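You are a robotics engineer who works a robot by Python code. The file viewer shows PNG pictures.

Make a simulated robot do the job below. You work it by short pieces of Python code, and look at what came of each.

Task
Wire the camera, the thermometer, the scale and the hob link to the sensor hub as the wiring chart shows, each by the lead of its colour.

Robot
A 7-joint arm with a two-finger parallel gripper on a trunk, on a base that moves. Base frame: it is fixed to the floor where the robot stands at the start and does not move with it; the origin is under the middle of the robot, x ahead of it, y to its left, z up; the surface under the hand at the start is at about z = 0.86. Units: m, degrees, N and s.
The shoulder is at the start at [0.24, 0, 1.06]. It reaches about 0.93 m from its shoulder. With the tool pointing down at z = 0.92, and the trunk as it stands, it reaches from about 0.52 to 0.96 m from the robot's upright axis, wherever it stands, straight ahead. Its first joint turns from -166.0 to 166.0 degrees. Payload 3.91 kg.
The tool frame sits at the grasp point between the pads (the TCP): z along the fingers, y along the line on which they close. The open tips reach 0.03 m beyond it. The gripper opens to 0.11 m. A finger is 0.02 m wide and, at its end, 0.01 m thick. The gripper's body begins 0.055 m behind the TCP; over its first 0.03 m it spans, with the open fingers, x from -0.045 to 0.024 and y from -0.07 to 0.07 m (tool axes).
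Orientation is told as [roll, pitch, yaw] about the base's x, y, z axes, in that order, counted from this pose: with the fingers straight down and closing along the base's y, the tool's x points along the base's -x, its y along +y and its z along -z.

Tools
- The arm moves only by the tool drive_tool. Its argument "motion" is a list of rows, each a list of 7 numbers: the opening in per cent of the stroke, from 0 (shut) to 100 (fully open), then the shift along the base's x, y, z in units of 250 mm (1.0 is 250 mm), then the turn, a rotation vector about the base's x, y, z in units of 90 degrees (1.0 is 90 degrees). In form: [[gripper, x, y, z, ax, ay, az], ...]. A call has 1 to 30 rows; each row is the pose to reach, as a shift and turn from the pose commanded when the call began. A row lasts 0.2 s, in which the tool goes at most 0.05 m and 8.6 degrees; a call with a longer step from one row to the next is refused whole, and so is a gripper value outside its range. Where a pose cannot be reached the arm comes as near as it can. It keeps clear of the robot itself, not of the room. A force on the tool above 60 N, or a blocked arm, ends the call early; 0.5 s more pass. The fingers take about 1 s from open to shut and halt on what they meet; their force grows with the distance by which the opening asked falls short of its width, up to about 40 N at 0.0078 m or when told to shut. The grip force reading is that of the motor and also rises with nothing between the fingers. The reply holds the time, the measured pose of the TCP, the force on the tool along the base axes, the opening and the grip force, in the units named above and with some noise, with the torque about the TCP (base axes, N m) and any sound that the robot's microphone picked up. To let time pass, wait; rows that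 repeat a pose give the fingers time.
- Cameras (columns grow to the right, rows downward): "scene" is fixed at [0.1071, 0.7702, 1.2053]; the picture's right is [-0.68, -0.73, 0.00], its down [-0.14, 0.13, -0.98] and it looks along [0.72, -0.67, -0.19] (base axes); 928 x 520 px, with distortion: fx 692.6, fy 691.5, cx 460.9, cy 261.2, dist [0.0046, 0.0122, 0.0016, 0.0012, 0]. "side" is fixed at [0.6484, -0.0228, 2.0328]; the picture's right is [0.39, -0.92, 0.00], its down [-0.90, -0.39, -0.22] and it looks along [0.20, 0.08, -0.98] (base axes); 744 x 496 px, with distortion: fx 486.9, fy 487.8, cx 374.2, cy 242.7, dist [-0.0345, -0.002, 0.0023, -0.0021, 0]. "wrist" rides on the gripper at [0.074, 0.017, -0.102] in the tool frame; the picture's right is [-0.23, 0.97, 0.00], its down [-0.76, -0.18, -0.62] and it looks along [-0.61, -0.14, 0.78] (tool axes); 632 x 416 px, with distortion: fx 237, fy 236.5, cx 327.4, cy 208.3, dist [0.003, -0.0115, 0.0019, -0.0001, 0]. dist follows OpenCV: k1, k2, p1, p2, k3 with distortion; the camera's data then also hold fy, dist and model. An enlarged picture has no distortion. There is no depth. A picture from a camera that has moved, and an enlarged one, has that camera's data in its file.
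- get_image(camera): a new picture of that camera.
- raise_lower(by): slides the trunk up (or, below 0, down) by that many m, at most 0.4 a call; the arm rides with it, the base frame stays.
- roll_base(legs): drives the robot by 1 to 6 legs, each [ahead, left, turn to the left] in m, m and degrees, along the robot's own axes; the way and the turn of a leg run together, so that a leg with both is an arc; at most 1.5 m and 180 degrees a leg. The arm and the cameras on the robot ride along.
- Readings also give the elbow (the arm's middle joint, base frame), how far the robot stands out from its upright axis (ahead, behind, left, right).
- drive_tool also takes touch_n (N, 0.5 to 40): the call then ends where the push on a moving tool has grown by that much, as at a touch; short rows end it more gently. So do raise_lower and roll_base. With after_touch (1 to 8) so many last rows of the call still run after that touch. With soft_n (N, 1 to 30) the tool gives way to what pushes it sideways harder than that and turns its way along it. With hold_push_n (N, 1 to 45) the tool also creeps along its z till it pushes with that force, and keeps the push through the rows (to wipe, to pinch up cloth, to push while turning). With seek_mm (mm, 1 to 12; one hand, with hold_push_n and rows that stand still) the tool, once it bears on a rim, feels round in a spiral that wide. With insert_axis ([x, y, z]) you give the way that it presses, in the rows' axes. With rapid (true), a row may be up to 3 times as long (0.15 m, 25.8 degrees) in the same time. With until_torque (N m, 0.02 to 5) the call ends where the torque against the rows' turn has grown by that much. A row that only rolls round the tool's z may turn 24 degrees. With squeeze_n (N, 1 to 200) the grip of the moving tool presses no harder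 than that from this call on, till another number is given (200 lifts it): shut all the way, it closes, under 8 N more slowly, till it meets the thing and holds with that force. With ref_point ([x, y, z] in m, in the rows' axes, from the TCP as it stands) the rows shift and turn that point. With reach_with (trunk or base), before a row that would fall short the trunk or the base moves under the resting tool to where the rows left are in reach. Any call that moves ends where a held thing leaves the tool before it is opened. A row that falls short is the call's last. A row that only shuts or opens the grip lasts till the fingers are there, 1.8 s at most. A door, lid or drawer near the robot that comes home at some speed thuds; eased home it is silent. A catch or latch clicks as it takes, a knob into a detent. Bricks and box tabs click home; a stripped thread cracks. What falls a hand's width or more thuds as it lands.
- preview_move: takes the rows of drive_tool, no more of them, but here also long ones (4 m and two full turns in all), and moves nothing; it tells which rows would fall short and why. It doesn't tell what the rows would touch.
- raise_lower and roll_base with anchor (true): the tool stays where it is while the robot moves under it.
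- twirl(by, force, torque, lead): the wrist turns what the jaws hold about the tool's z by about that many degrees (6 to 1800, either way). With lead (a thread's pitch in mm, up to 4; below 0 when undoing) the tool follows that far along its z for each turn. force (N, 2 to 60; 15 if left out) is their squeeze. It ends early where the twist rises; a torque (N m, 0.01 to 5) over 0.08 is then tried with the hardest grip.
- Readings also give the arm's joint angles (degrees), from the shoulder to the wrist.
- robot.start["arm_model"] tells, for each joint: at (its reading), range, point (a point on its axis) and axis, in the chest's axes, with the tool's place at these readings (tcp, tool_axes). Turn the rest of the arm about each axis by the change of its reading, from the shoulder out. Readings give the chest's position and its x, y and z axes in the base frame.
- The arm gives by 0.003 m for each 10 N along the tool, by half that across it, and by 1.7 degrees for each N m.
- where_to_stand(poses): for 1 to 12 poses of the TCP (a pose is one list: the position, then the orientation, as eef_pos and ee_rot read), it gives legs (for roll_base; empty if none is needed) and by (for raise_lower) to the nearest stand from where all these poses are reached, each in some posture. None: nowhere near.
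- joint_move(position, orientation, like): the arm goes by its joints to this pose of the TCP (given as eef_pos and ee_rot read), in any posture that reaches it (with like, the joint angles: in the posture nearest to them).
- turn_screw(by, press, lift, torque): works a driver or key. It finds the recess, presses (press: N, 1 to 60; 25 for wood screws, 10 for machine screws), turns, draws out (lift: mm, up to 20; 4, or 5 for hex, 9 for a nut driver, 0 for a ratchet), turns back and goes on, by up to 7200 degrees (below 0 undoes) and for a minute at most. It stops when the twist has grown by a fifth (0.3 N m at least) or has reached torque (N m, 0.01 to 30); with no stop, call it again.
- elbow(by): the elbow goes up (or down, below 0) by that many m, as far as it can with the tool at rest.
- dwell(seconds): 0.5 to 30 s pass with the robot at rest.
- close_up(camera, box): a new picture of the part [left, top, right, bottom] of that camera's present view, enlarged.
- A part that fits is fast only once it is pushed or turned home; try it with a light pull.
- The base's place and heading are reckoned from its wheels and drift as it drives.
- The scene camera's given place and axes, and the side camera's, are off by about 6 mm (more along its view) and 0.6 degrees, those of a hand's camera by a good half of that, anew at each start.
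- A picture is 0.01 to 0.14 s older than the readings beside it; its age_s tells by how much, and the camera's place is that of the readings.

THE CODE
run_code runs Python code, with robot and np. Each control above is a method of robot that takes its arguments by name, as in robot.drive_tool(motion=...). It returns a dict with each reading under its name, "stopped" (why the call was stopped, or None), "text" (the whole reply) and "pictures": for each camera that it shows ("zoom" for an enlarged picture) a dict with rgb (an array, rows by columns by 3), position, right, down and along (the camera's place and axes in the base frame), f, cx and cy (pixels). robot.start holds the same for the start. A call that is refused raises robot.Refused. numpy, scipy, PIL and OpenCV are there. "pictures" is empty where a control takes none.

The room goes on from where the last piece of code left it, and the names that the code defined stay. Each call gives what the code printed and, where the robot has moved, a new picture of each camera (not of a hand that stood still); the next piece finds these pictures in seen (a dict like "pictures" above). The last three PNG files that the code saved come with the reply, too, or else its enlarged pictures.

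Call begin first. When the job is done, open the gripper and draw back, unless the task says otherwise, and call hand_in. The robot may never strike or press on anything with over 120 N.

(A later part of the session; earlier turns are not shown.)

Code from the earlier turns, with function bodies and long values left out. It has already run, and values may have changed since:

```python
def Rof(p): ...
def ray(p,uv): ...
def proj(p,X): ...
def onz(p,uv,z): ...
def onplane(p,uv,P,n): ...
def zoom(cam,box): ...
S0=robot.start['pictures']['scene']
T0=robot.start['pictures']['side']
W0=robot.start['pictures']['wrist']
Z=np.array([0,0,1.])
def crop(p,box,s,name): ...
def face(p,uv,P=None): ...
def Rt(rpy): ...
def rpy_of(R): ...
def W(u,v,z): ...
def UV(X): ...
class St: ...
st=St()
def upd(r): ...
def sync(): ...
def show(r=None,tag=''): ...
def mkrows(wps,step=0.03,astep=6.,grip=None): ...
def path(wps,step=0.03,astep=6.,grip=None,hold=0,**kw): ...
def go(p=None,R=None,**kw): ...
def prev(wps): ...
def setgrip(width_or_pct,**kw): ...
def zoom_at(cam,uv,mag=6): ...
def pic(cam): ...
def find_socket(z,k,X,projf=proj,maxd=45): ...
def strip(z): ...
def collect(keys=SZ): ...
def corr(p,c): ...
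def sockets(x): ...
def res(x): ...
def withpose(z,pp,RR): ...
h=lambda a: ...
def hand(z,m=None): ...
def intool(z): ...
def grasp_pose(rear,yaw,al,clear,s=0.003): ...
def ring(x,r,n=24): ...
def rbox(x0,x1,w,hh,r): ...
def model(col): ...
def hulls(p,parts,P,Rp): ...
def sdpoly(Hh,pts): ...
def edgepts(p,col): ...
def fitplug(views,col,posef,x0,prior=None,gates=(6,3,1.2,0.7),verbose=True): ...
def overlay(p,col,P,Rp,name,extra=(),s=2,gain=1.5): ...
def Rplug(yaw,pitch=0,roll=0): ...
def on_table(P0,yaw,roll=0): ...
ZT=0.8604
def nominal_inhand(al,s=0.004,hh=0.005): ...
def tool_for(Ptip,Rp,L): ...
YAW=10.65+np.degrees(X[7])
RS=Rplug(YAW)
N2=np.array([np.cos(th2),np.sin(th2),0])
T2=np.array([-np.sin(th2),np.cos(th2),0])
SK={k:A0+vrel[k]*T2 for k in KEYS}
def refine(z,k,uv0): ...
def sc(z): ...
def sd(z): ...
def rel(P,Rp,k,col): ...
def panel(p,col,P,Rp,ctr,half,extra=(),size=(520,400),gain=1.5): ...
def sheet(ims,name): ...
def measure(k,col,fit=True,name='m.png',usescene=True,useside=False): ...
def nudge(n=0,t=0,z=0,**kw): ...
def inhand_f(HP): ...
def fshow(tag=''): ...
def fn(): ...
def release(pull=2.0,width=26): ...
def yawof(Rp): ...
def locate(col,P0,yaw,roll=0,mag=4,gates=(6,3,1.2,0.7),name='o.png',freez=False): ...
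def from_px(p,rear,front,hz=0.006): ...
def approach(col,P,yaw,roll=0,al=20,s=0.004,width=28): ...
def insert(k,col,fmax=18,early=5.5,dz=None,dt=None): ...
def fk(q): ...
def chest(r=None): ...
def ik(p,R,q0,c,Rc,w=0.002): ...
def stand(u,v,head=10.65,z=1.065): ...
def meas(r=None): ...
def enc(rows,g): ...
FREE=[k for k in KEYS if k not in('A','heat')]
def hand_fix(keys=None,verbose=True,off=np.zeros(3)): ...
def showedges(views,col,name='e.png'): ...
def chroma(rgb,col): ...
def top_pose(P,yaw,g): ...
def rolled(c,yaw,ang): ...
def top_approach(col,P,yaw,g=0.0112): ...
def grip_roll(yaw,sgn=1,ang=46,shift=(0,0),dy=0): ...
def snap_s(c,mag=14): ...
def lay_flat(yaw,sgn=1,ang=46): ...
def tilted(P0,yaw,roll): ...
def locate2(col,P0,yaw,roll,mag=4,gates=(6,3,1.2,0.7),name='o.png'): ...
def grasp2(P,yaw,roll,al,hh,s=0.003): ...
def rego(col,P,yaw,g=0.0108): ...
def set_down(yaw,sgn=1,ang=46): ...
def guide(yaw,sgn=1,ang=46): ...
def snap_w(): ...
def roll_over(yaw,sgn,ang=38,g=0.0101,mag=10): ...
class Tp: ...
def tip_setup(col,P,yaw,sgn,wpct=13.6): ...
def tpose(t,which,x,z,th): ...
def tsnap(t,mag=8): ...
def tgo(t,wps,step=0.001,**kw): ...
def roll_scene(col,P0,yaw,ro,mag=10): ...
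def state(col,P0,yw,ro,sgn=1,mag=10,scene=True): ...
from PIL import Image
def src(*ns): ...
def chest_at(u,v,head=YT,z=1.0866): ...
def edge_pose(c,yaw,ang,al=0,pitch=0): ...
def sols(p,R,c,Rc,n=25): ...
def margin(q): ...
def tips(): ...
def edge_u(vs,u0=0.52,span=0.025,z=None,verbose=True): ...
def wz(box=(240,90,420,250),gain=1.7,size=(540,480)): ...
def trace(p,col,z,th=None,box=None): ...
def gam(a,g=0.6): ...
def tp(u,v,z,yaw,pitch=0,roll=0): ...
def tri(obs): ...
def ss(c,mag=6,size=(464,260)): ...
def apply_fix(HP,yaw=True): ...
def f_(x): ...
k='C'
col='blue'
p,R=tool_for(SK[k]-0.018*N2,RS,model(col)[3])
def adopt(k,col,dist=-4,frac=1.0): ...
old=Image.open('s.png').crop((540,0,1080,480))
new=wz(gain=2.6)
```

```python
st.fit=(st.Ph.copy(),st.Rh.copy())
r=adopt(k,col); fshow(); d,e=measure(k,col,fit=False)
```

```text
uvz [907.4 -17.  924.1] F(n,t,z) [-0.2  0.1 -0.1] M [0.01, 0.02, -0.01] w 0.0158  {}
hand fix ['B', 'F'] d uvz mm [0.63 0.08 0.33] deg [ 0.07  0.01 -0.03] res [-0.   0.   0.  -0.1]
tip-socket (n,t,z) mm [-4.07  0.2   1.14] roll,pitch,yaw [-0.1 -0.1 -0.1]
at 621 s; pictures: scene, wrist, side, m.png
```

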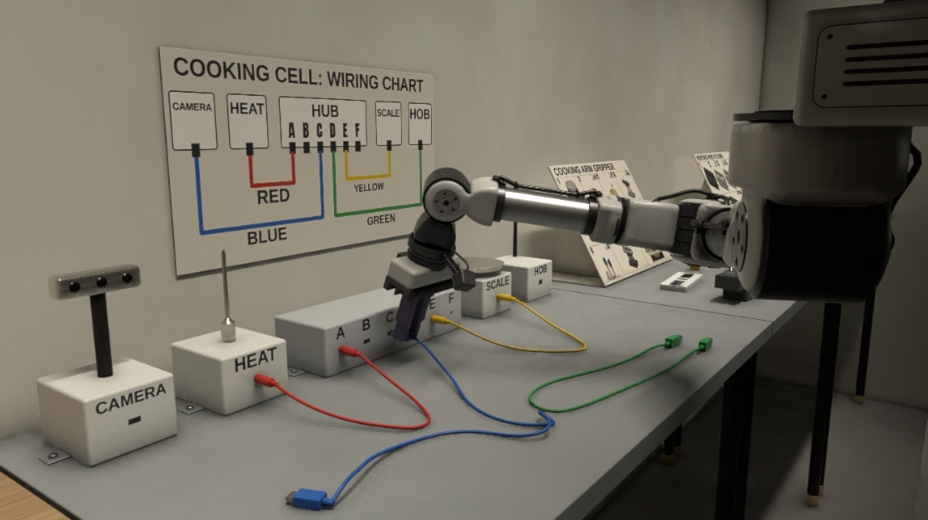

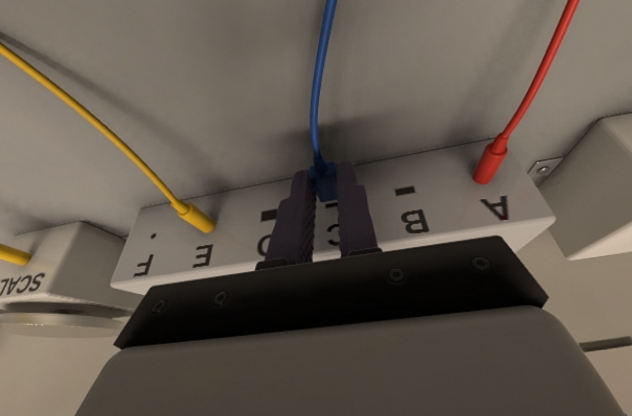

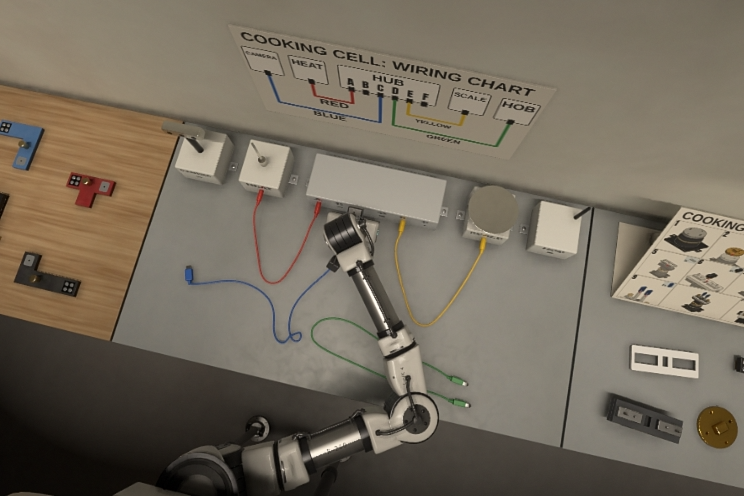

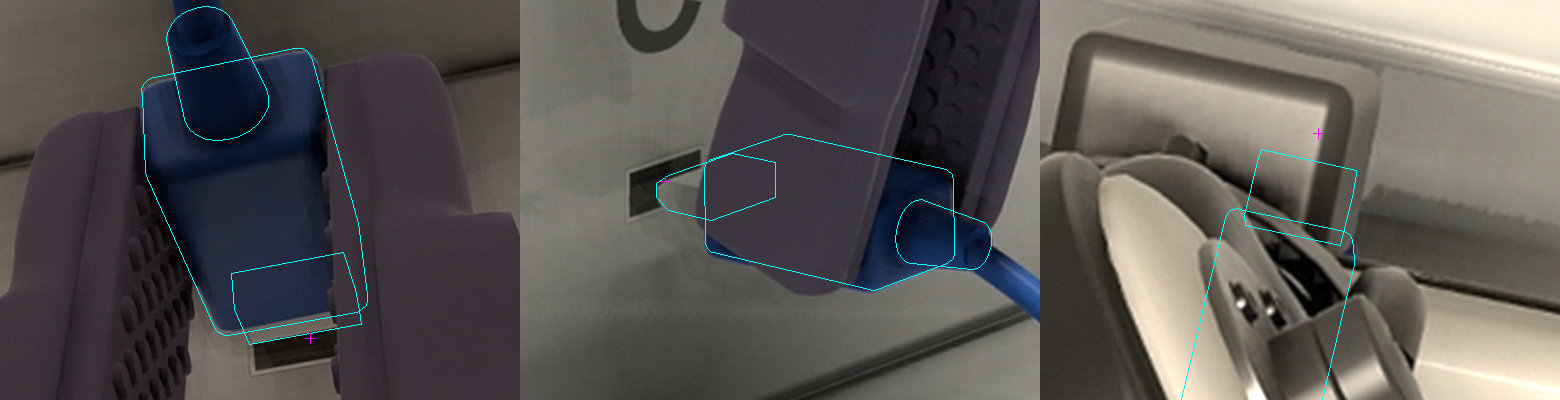

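```python
def insert(k,col,fmax=20,early=6.0,dz=None,dt=None,stepmm=1.5):
    d=st.d*1000; depth=d[0]; full=(model(col)[3]-0.028)*1000
    r=nudge(-1.5-depth,-d[1] if dt is None else dt,-d[2] if dz is None else dz); depth=-1.5; snap=False
    for i in range(26):
        r=nudge(stepmm,step=0.00075); depth+=stepmm; f=fn(); est=depth-0.25*f
        fshow('cmd %.1f est %.1f'%(depth,est)); snap|=bool(r.get('heard'))
        if r['stopped']: break
        if f>early and est<2.0: print('bears on the rim'); break
        if f>fmax or (snap and f>fmax-6): break
    print('snap',snap); measure(k,col,fit=False); return snap
snap=insert(k,col,dz=-1.0)
```

```text
cmd 0.0 est -0.1 uvz [912.5 -17.9 921.5] F(n,t,z) [-0.4  0.1  1. ] M [-0.04, 0.0, 0.02] w 0.0157  {}
cmd 1.5 est 0.9 uvz [912.8 -17.3 921.7] F(n,t,z) [-2.3 -1.   0. ] M [0.0, 0.01, 0.01] w 0.0157  {}
cmd 3.0 est 2.0 uvz [914.4 -16.9 922.7] F(n,t,z) [-3.9 -1.   0.7] M [-0.07, 0.07, -0.02] w 0.0157  {}
cmd 4.5 est 3.0 uvz [914.6 -16.7 922.3] F(n,t,z) [-6.  -0.6  2.1] M [-0.01, 0.11, -0.02] w 0.0157  {}
cmd 6.0 est 3.8 uvz [915.7 -16.6 921.8] F(n,t,z) [-8.9 -0.8  0.3] M [-0.05, 0.23, -0.05] w 0.0157  {}
cmd 7.5 est 4.7 uvz [916.2 -16.5 921.8] F(n,t,z) [-11.3  -1.9   1.7] M [-0.12, 0.2, -0.06] w 0.0157  {}
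cmd 9.0 est 6.1 uvz [916.2 -16.5 921.8] F(n,t,z) [-11.5  -1.5   2. ] M [-0.1, 0.25, -0.04] w 0.0157  {}
cmd 10.5 est 8.2 uvz [918.6 -16.9 922.2] F(n,t,z) [-9.1 -0.6  0.3] M [-0.03, 0.24, 0.0] w 0.0157  {}
cmd 12.0 est 9.6 uvz [920.7 -17.3 922.5] F(n,t,z) [-9.6 -0.8 -0.1] M [-0.06, 0.23, 0.04] w 0.0157  {'heard': 'snap'}
    ['heard: snap']
cmd 13.5 est 10.0 uvz [921.  -17.3 922.7] F(n,t,z) [-14.1  -0.3   1. ] M [-0.07, 0.39, -0.03] w 0.0157  {}
snap True
hand fix ['B', 'D', 'F'] d uvz mm [0.34 0.29 1.07] deg [0.06 0.01 0.18] res [ 0.1  0.  -0.3 -0.1  0.2  0.1]
tip-socket (n,t,z) mm [ 8.79  0.15 -0.07] roll,pitch,yaw [0.2 0.8 0.1]
at 631 s; pictures: scene, wrist, side, m.png
```

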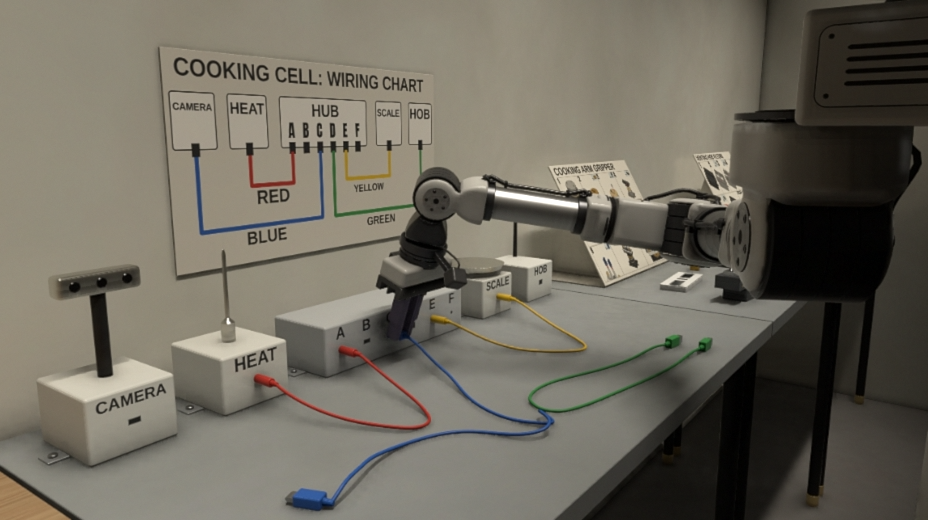

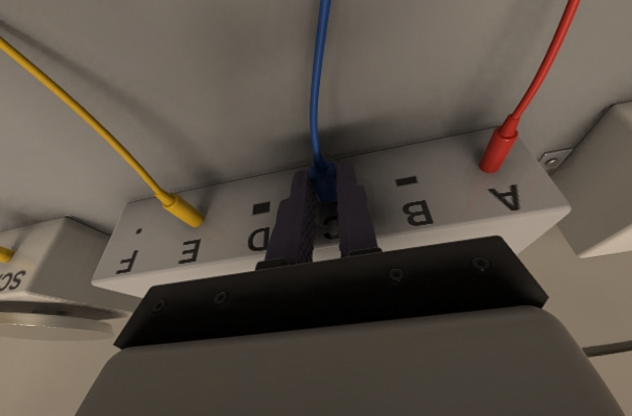

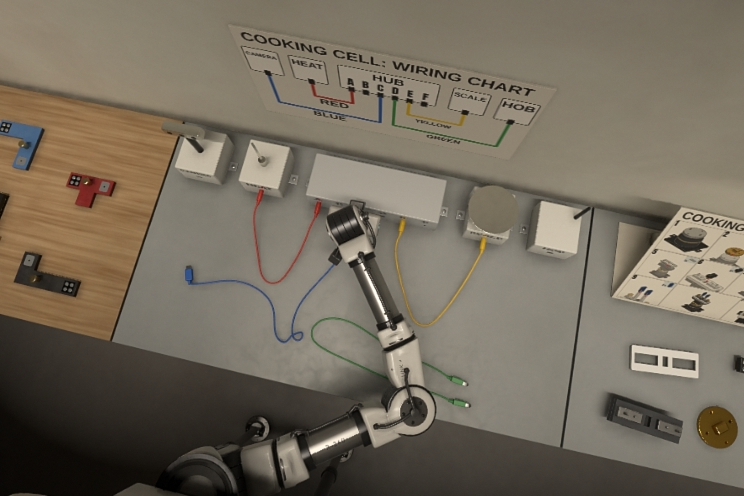

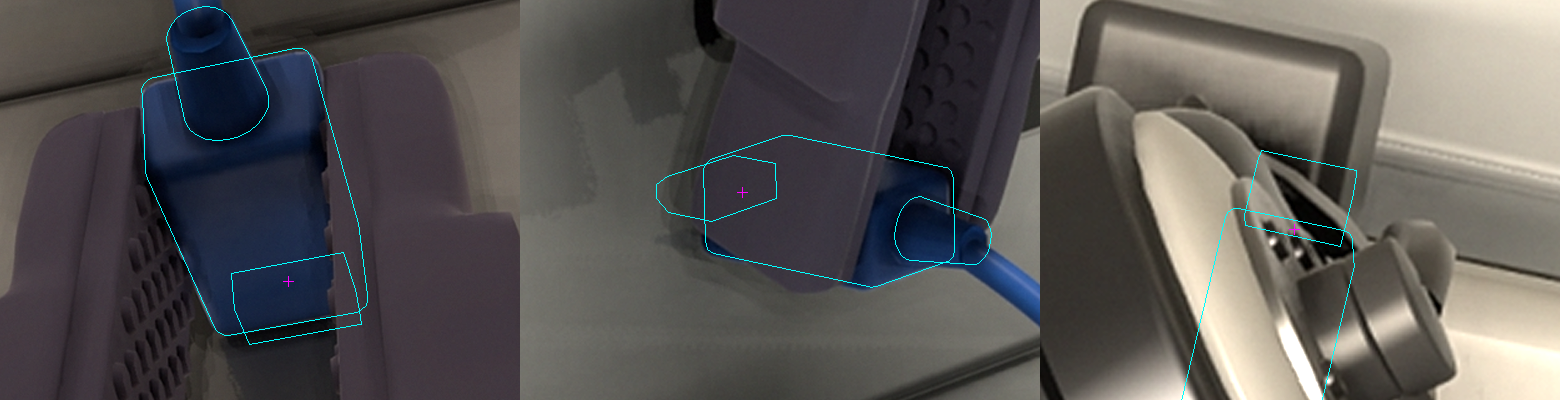

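```python
release(pull=1.2,width=26)
r=go(st.p+0.04*Z-0.018*N2,step=0.008,hold=1); FREE.remove('C'); show()
sheet([ss(SK['C']-0.015*N2,10,(696,390)),wz()],'o.png')
```

```text
ease uvz [920.7 -17.3 922.4] F(n,t,z) [-6.1 -0.8  2. ] M [-0.04, 0.14, -0.01] w 0.0157  {}
ease uvz [920.7 -17.3 922.4] F(n,t,z) [-4.5 -0.6  0.8] M [-0.04, 0.13, -0.02] w 0.0157  {}
ease uvz [920.6 -17.3 922.3] F(n,t,z) [-2.5 -1.8  2. ] M [-0.05, 0.08, -0.07] w 0.0157  {}
ease uvz [920.5 -17.3 922.2] F(n,t,z) [-0.4 -0.8  2.4] M [-0.03, -0.04, -0.02] w 0.0157  {}
ease uvz [920.4 -17.3 922.1] F(n,t,z) [ 0.4 -1.1  2.9] M [-0.04, -0.01, 0.03] w 0.0157  {}
ease uvz [920.3 -17.3 922.1] F(n,t,z) [ 4.5 -1.1  0.5] M [0.01, -0.12, -0.01] w 0.0157  {}
rest uvz [920.2 -17.4 922. ] F(n,t,z) [ 4.5 -0.5  0.7] M [-0.02, -0.11, 0.01] w 0.0157  {}
open uvz [920.4 -17.3 922.1] F(n,t,z) [0.  0.2 0.4] M [0.0, 0.0, 0.04] w 0.0287  {}
 t 640.0 uvz [ 0.9002 -0.0181  0.9614] rot [0.0, -20.2, 11.5] F(uvz) [-0.7  0.3  0.4] M [-0.03, 0.0, 0.01] w 0.0287 gf 0.1 q [65.7, 83.9, -79.4, 106.2, 74.2, -86.2, 38.7]
at 640 s; pictures: scene, wrist, side, o.png
```

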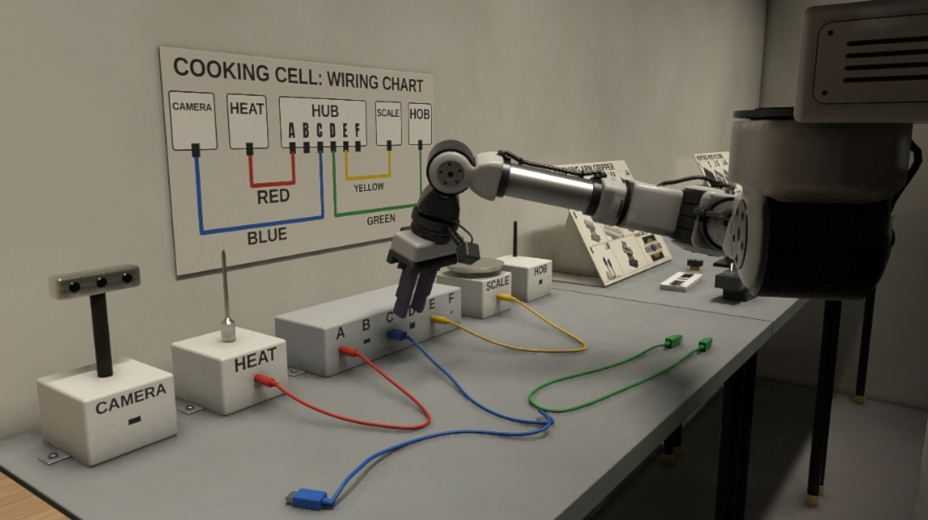

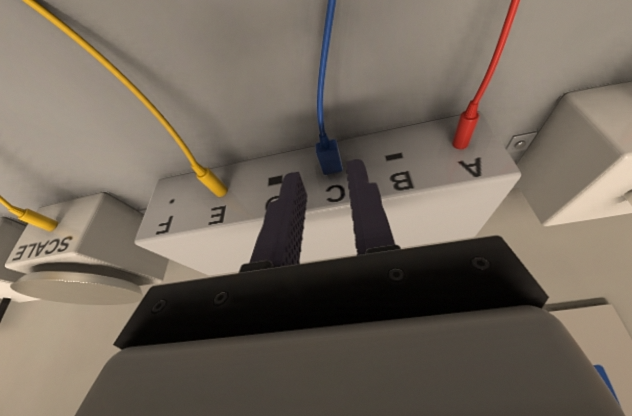

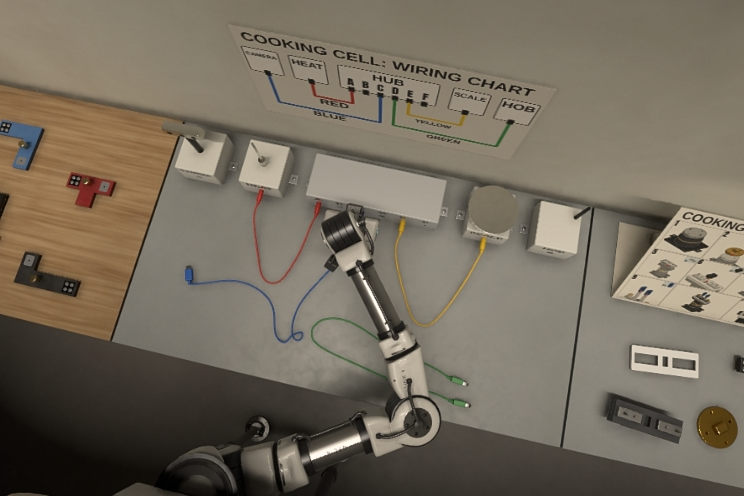

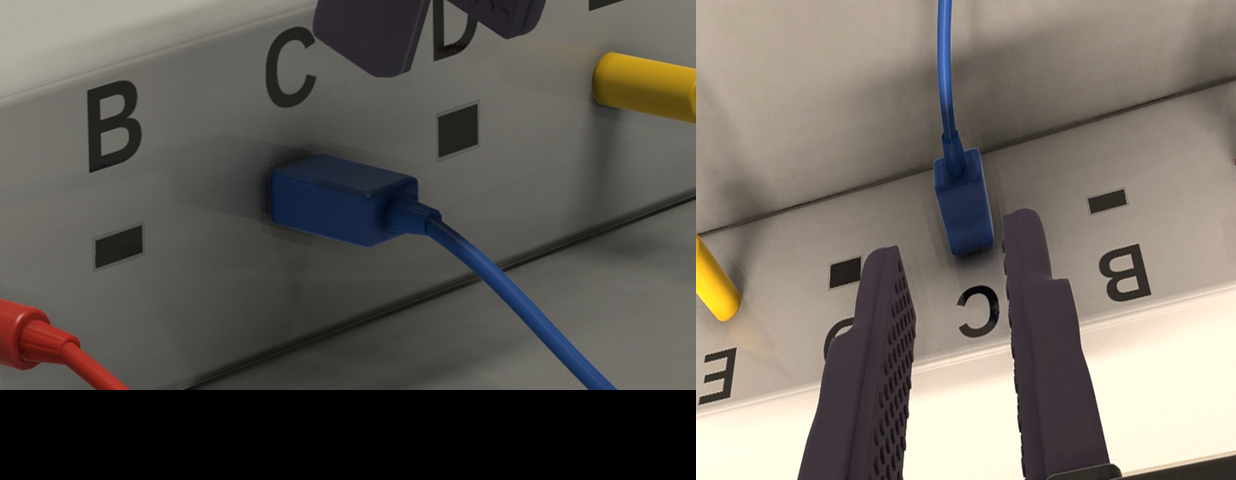

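```python
zs2=sd(zoom_at('side',proj(sd(T0),W(0.68,0.22,ZT)),3.5))
P,yaw=from_px(zs2,(213,185),(211,146)); print(UV(P),yaw)
uv_=UV(P)
r=path([tp(0.85,0.05,0.98,YAW,-20),tp(0.74,0.3,0.97,20,-20),tp(uv_[0]+0.005,uv_[1],0.91,yaw,-20)],step=0.03,astep=8,grip=24,hold=2); show()
P,yaw=locate('blue',P,yaw,0,mag=4,gates=(8,5,3,1.2,0.7)); print(UV(P),yaw)
```

```text
[0.6996 0.3413 0.8664] 30.90741650659093
 t 644.0 uvz [0.6883 0.3437 0.9374] rot [0.1, -19.7, 31.3] F(uvz) [ 0.5 -0.5  0.5] M [-0.03, 0.02, 0.01] w 0.0271 gf 0.1 q [26.5, 89.4, -86.2, 132.7, 72.4, -91.8, 85.5]  
fit [-2.02 -0.98  0.18] n [390] rms mm 0.18
[0.6974 0.3407 0.8664] 31.086233453343336
at 644 s; pictures: scene, wrist, side, o.png
```

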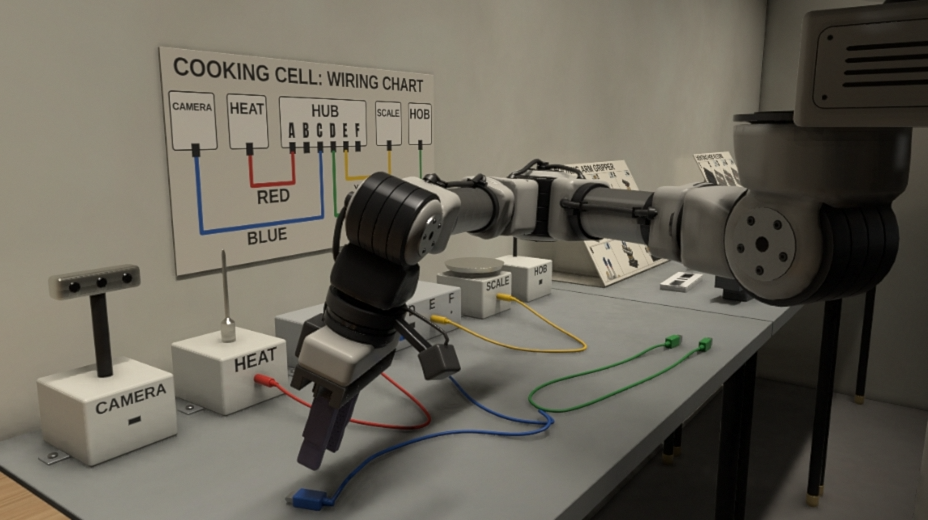

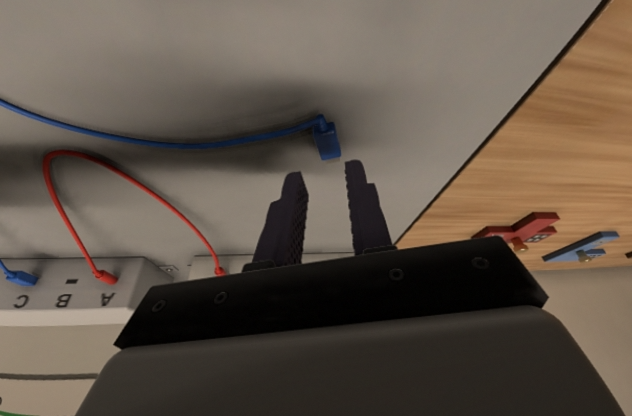

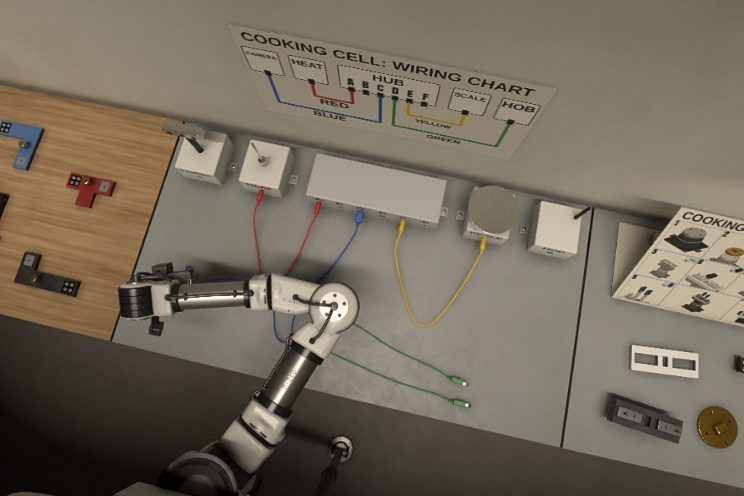

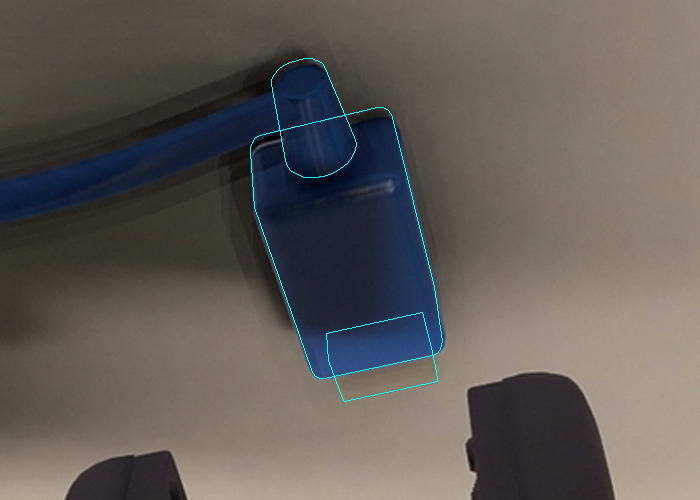

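```python
P,yaw=approach('blue',P,yaw,roll=0,al=20,s=0.005,width=22)
pm,Rm=meas(); cr=(pm+Rm@[0.01,0,0.03]-P)@Rplug(yaw)
i0=wz()
r=setgrip(0,squeeze_n=200); r=upd(robot.dwell(seconds=0.5)); show(); i1=wz(); sheet([i0,i1],'s.png')
st.Ph,st.Rh=nominal_inhand(-st.last['ee_rot'][1],cr[0],0.0052); print(cr)
```

```text
t 645.2 uvz [0.695  0.3482 0.9134] rot [0.0, -19.7, 31.7] F(uvz) [ 0.8 -0.1  1.2] M [-0.01, 0.02, -0.01] w 0.0249 gf 0.1 q [26.0, 87.4, -89.6, 131.4, 68.7, -90.2, 84.7]  
fit [ 1.71 -0.05 -0.5 ] n [388] rms mm 0.26
!! stopped: stopped in row 8: the force on the tool changed by as much as was asked; the commanded pose now lies on the row's line, as far along as the tool got
touch uvz [695.2 348.4 891.5] F(n,t,z) [ 0.3 -0.3  0.1] M [0.0, 0.01, 0.02] w 0.0249 STOP {}
corner z 0.8598849740896464
 uvz [695.5 349.2 894.1] F(n,t,z) [ 0.2 -0.4  0.2] M [-0.03, 0.0, 0.01] w 0.0249  {}
fit [ 0.38  1.73 -0.22] n [265] rms mm 0.34
corner-rear mm [ 3.7 -0.3 -3.9] yaw diff -0.8
 t 650.5 uvz [0.6955 0.3492 0.8941] rot [0.1, -19.7, 31.2] F(uvz) [-0.2  0.  -0.6] M [-0.02, -0.03, -0.02] w 0.0159 gf 40.6 q [26.1, 86.6, -92.7, 131.0, 66.0, -88.5, 85.4]  
[ 0.0037 -0.0003 -0.0039]
at 651 s; pictures: scene, wrist, side, o.png, s.png
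```

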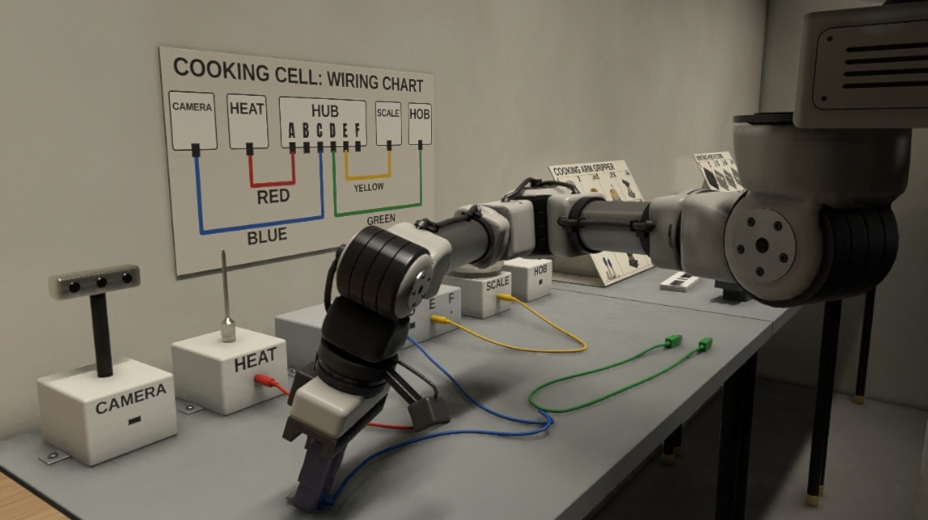

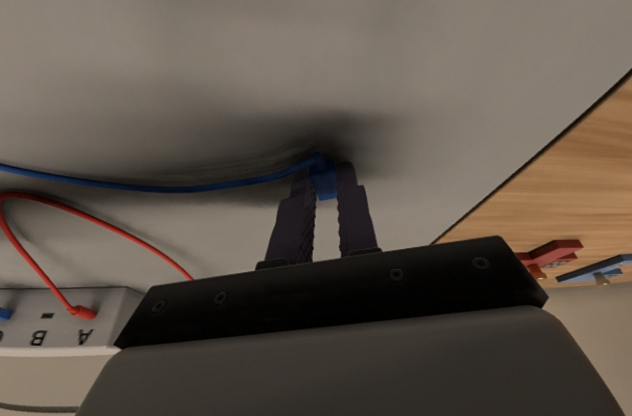

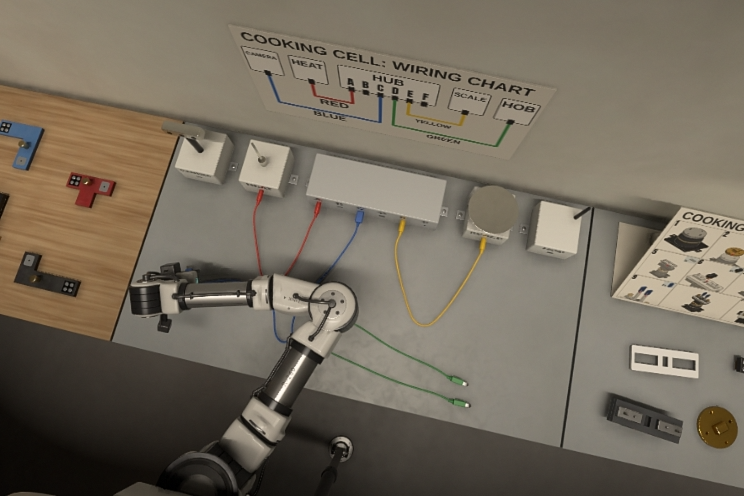

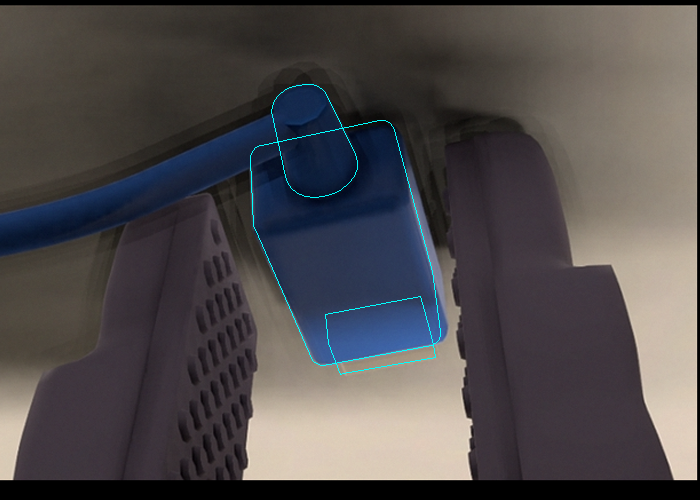

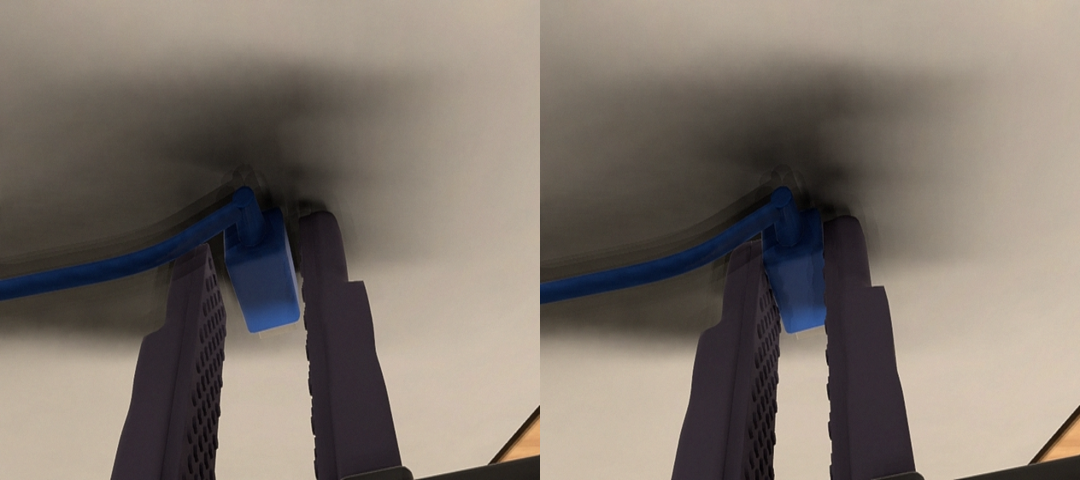

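```python
def measure(k,col,fit=True,name='m.png',usescene=True,useside=False,pp=0.25,HP=None):
    HP=HP or hand_fix(off=st.off); P,Rp=inhand_f(HP)(np.zeros(5)); c=P+0.022*Rp[:,0]
    zw=hand(zoom_at('wrist',proj(hand(W0,HP),P+0.012*Rp[:,0]),5.5),HP); zs_=sc(zoom_at('scene',proj(sc(S0),c),8)); zt=sd(zoom_at('side',proj(sd(T0),c),8))
    if fit:
        x,P,Rp=fitplug([zw]+([zs_] if usescene else [])+([zt] if useside else []),col,inhand_f(HP),[0,0,0,0,0],prior=[1,0.15,1,pp/10,0.15],gates=(2,1.2,0.7))
    st.fit=((P-HP[0])@HP[1],HP[1].T@Rp)
    d,e=rel(P,Rp,k,col); st.d,st.e=d,e; st.HP=HP; st.views=(zw,zs_,zt); st.P,st.Rp=P,Rp
    sheet([panel(zw,col,P,Rp,P+0.014*Rp[:,0],0.025,[SK[k]]),panel(zs_,col,P,Rp,c,0.032,[SK[k]]),panel(zt,col,P,Rp,c+0.01*N2,0.032,[SK[k]])],name)
    return d,e
k='cam'; st.Ph,st.Rh=nominal_inhand(19.8,0.004,0.0045)
p,R=tool_for(SK[k]-0.018*N2,RS,model(col)[3])
r=go(st.p+0.02*Z,step=0.005)
r=path([(p+0.02*Z-0.06*N2,R),(p,R)],step=0.01,astep=4,hold=3); show()
d,e=measure(k,col)
```

```text
t 656.7 uvz [0.8889 0.3913 0.9247] rot [0.0, -19.9, 11.4] F(uvz) [ 0.2  0.7 -0.2] M [0.01, -0.01, 0.01] w 0.0159 gf 39.8 q [13.6, 86.8, -87.4, 91.7, 67.4, -88.5, 77.7]  
hand fix [] d uvz mm [0.  0.  1.3] deg [0. 0. 0.] res []
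fit [ 0.   -0.   -1.04  3.23  0.  ] n [278, 125] rms mm 1.3
tip-socket (n,t,z) mm [-19.07  -0.18   0.89] roll,pitch,yaw [-0.   3.1 -0.1]
at 657 s; pictures: scene, wrist, side, m.png
```

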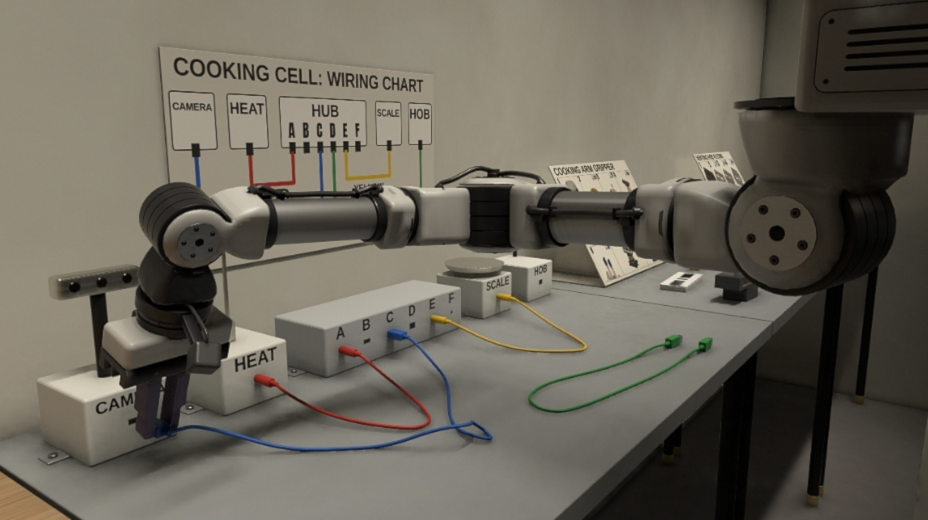

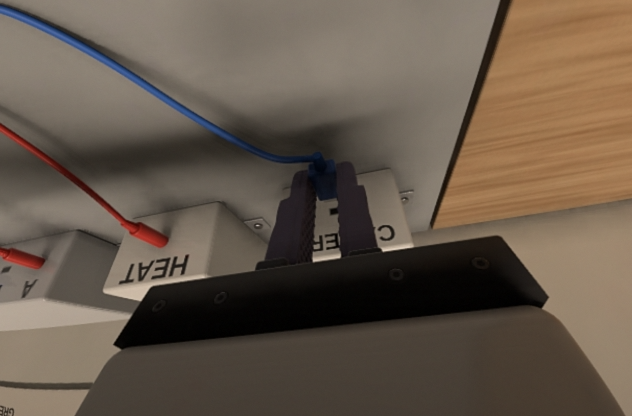

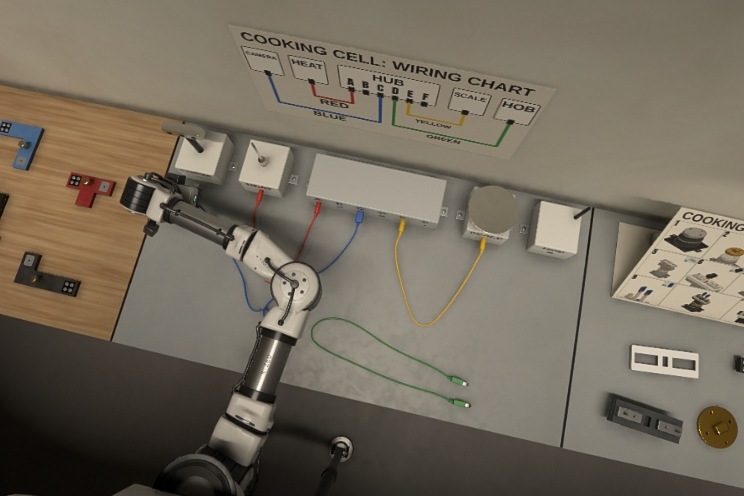

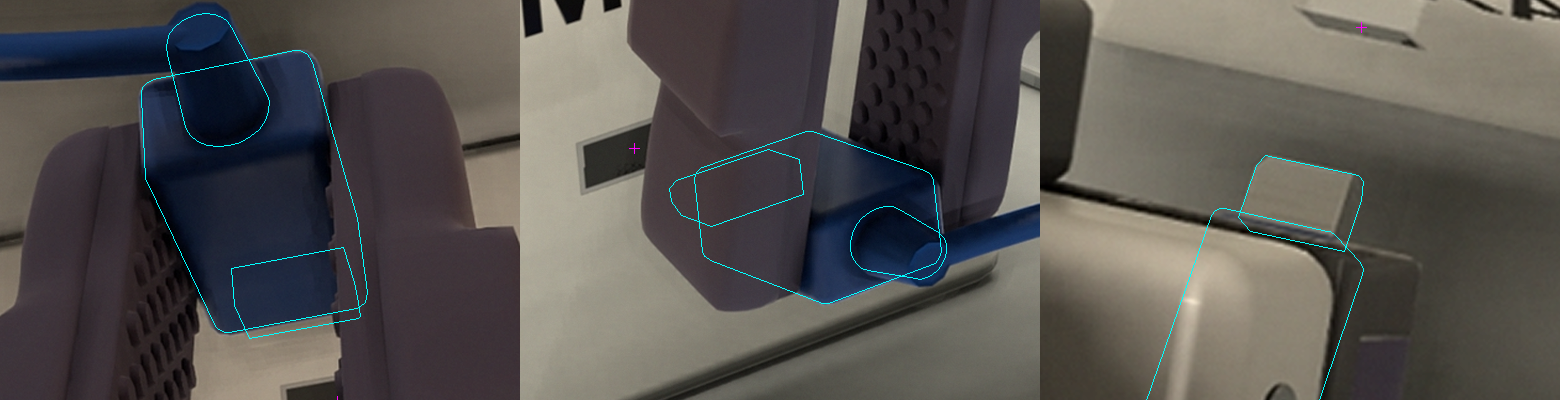

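```python
def sock_outline(k,col):
    h=0.0028 if col=='blue' else 0.00455
    return [SK[k]+sy*0.00655*T2+sz*h*Z for sy,sz in((-1,-1),(1,-1),(1,1),(-1,1))]
def inhand_xz(HP):
    def posef(x):
        Ph=st.Ph+np.array([x[0],0,x[1]])/1000
        return HP[0]+HP[1]@Ph,HP[1]@st.Rh
    return posef
def measure(k,col,fit=False,name='m.png',HP=None):
    HP=HP or hand_fix(off=st.off); P,Rp=inhand_xz(HP)(np.zeros(2)); c=P+0.028*Rp[:,0]
    zw=hand(zoom_at('wrist',proj(hand(W0,HP),P+0.02*Rp[:,0]),5),HP); zs_=sc(zoom_at('scene',proj(sc(S0),c),8)); zt=sd(zoom_at('side',proj(sd(T0),c),8))
    if fit: x,P,Rp=fitplug([zw,zs_],col,inhand_xz(HP),[0,0],prior=[1,1],gates=(2,1.2,0.7))
    st.fit=((P-HP[0])@HP[1],HP[1].T@Rp)
    d,e=rel(P,Rp,k,col); st.d,st.e=d,e; st.HP=HP; st.views=(zw,zs_,zt); st.P,st.Rp=P,Rp; so=sock_outline(k,col)
    sheet([panel(zw,col,P,Rp,P+0.022*Rp[:,0],0.03,so,size=(520,520)),panel(zs_,col,P,Rp,c,0.03,so,size=(520,520)),panel(zt,col,P,Rp,c+0.01*N2,0.032,so,size=(520,520))],name)
    return d,e
d,e=measure(k,col,fit=True)
```

```text
hand fix [] d uvz mm [0.  0.  1.3] deg [0. 0. 0.] res []
fit [ 0.17 -1.  ] n [157, 130] rms mm 0.2
tip-socket (n,t,z) mm [-19.16  -0.18   2.88] roll,pitch,yaw [-0.  -0.1 -0.1]
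at 657 s; pictures: m.png
```

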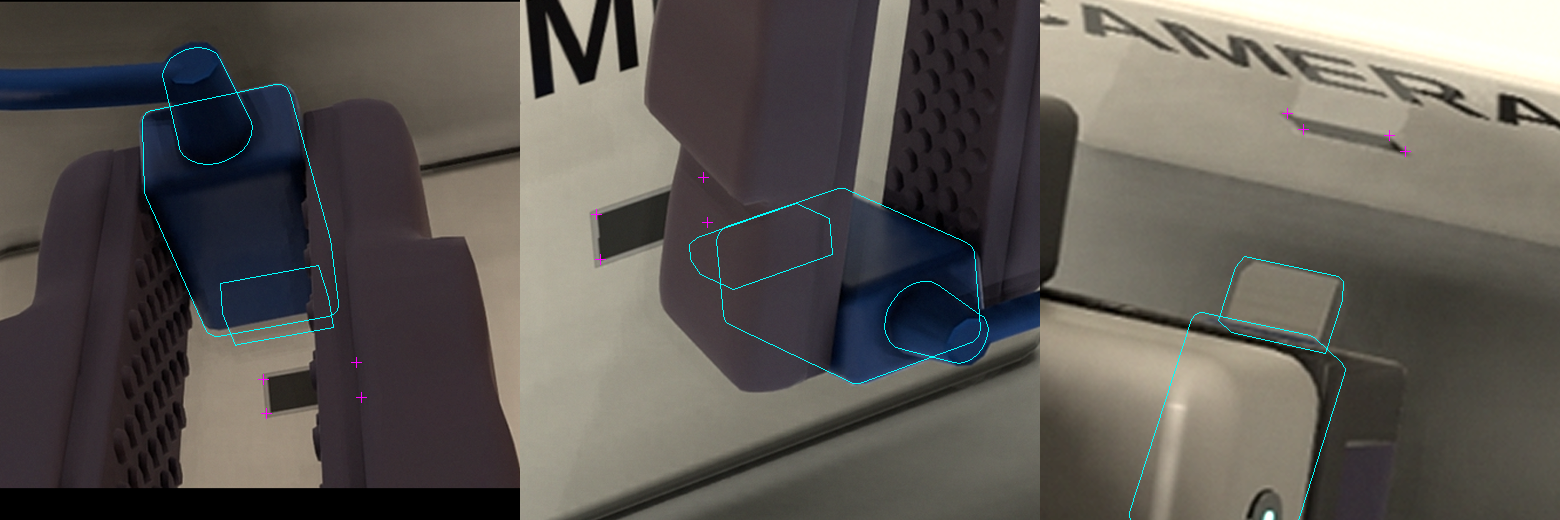

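```python
r=adopt(k,col); fshow(); d,e=measure(k,col,fit=True)
```

```text
uvz [905.1 393.  921. ] F(n,t,z) [-0.   0.2 -0. ] M [0.0, 0.01, 0.0] w 0.0159  {}
hand fix [] d uvz mm [0.  0.  1.3] deg [0. 0. 0.] res []
fit [ 1.3  -0.94] n [187, 127] rms mm 0.39
tip-socket (n,t,z) mm [-4.47  1.32 -0.37] roll,pitch,yaw [-0.  -0.1 -0.1]
at 658 s; pictures: scene, wrist, side, m.png
```

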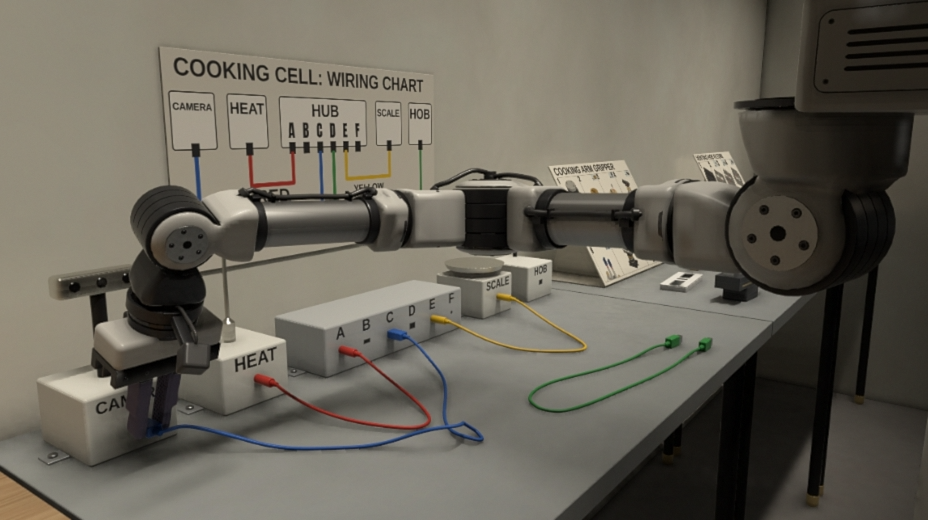

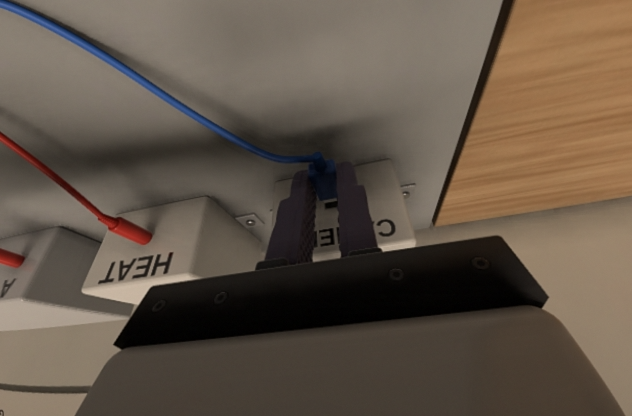

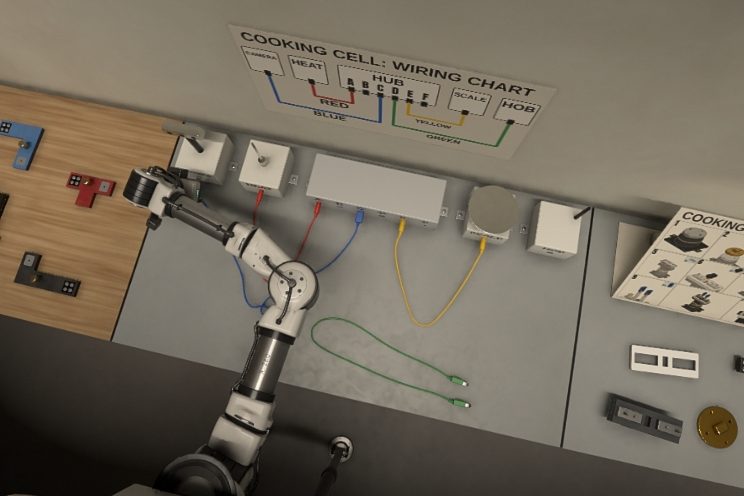

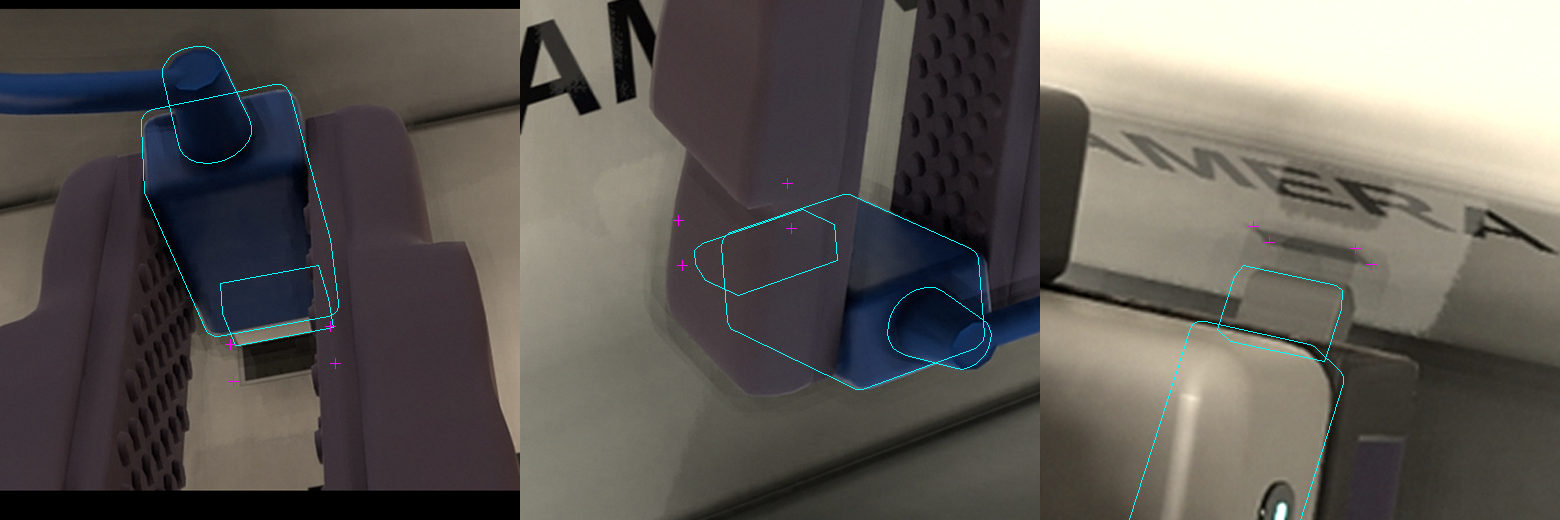

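```python
def shifted(n,t,z): 
    m=meas(); return (m[0]+st.off+(n*N2+t*T2+z*Z)/1000,m[1])
def fit_hand(k,col,HP,views=(1,),prior=(1,1,1)):
    "translate the hand so that the held plug fits the fixed cameras"
    def posef(x):
        return HP[0]+(x[0]*N2+x[1]*T2+x[2]*Z)/1000+HP[1]@st.Ph,HP[1]@st.Rh
    x,P,Rp=fitplug([st.views[i] for i in views],col,posef,[0,0,0],prior=list(prior),gates=(2,1.2,0.7)); return x
HP=shifted(0,-1.2,0); x=fit_hand(k,col,HP,prior=(1,0.03,1))
d,e=measure(k,col,HP=shifted(x[0],-1.2+x[1],x[2]))
```

```text
fit [-0.18 -0.   -0.19] n [135] rms mm 0.12
tip-socket (n,t,z) mm [-3.12  0.11 -1.  ] roll,pitch,yaw [-0.  -0.1 -0.1]
at 658 s; pictures: m.png
```

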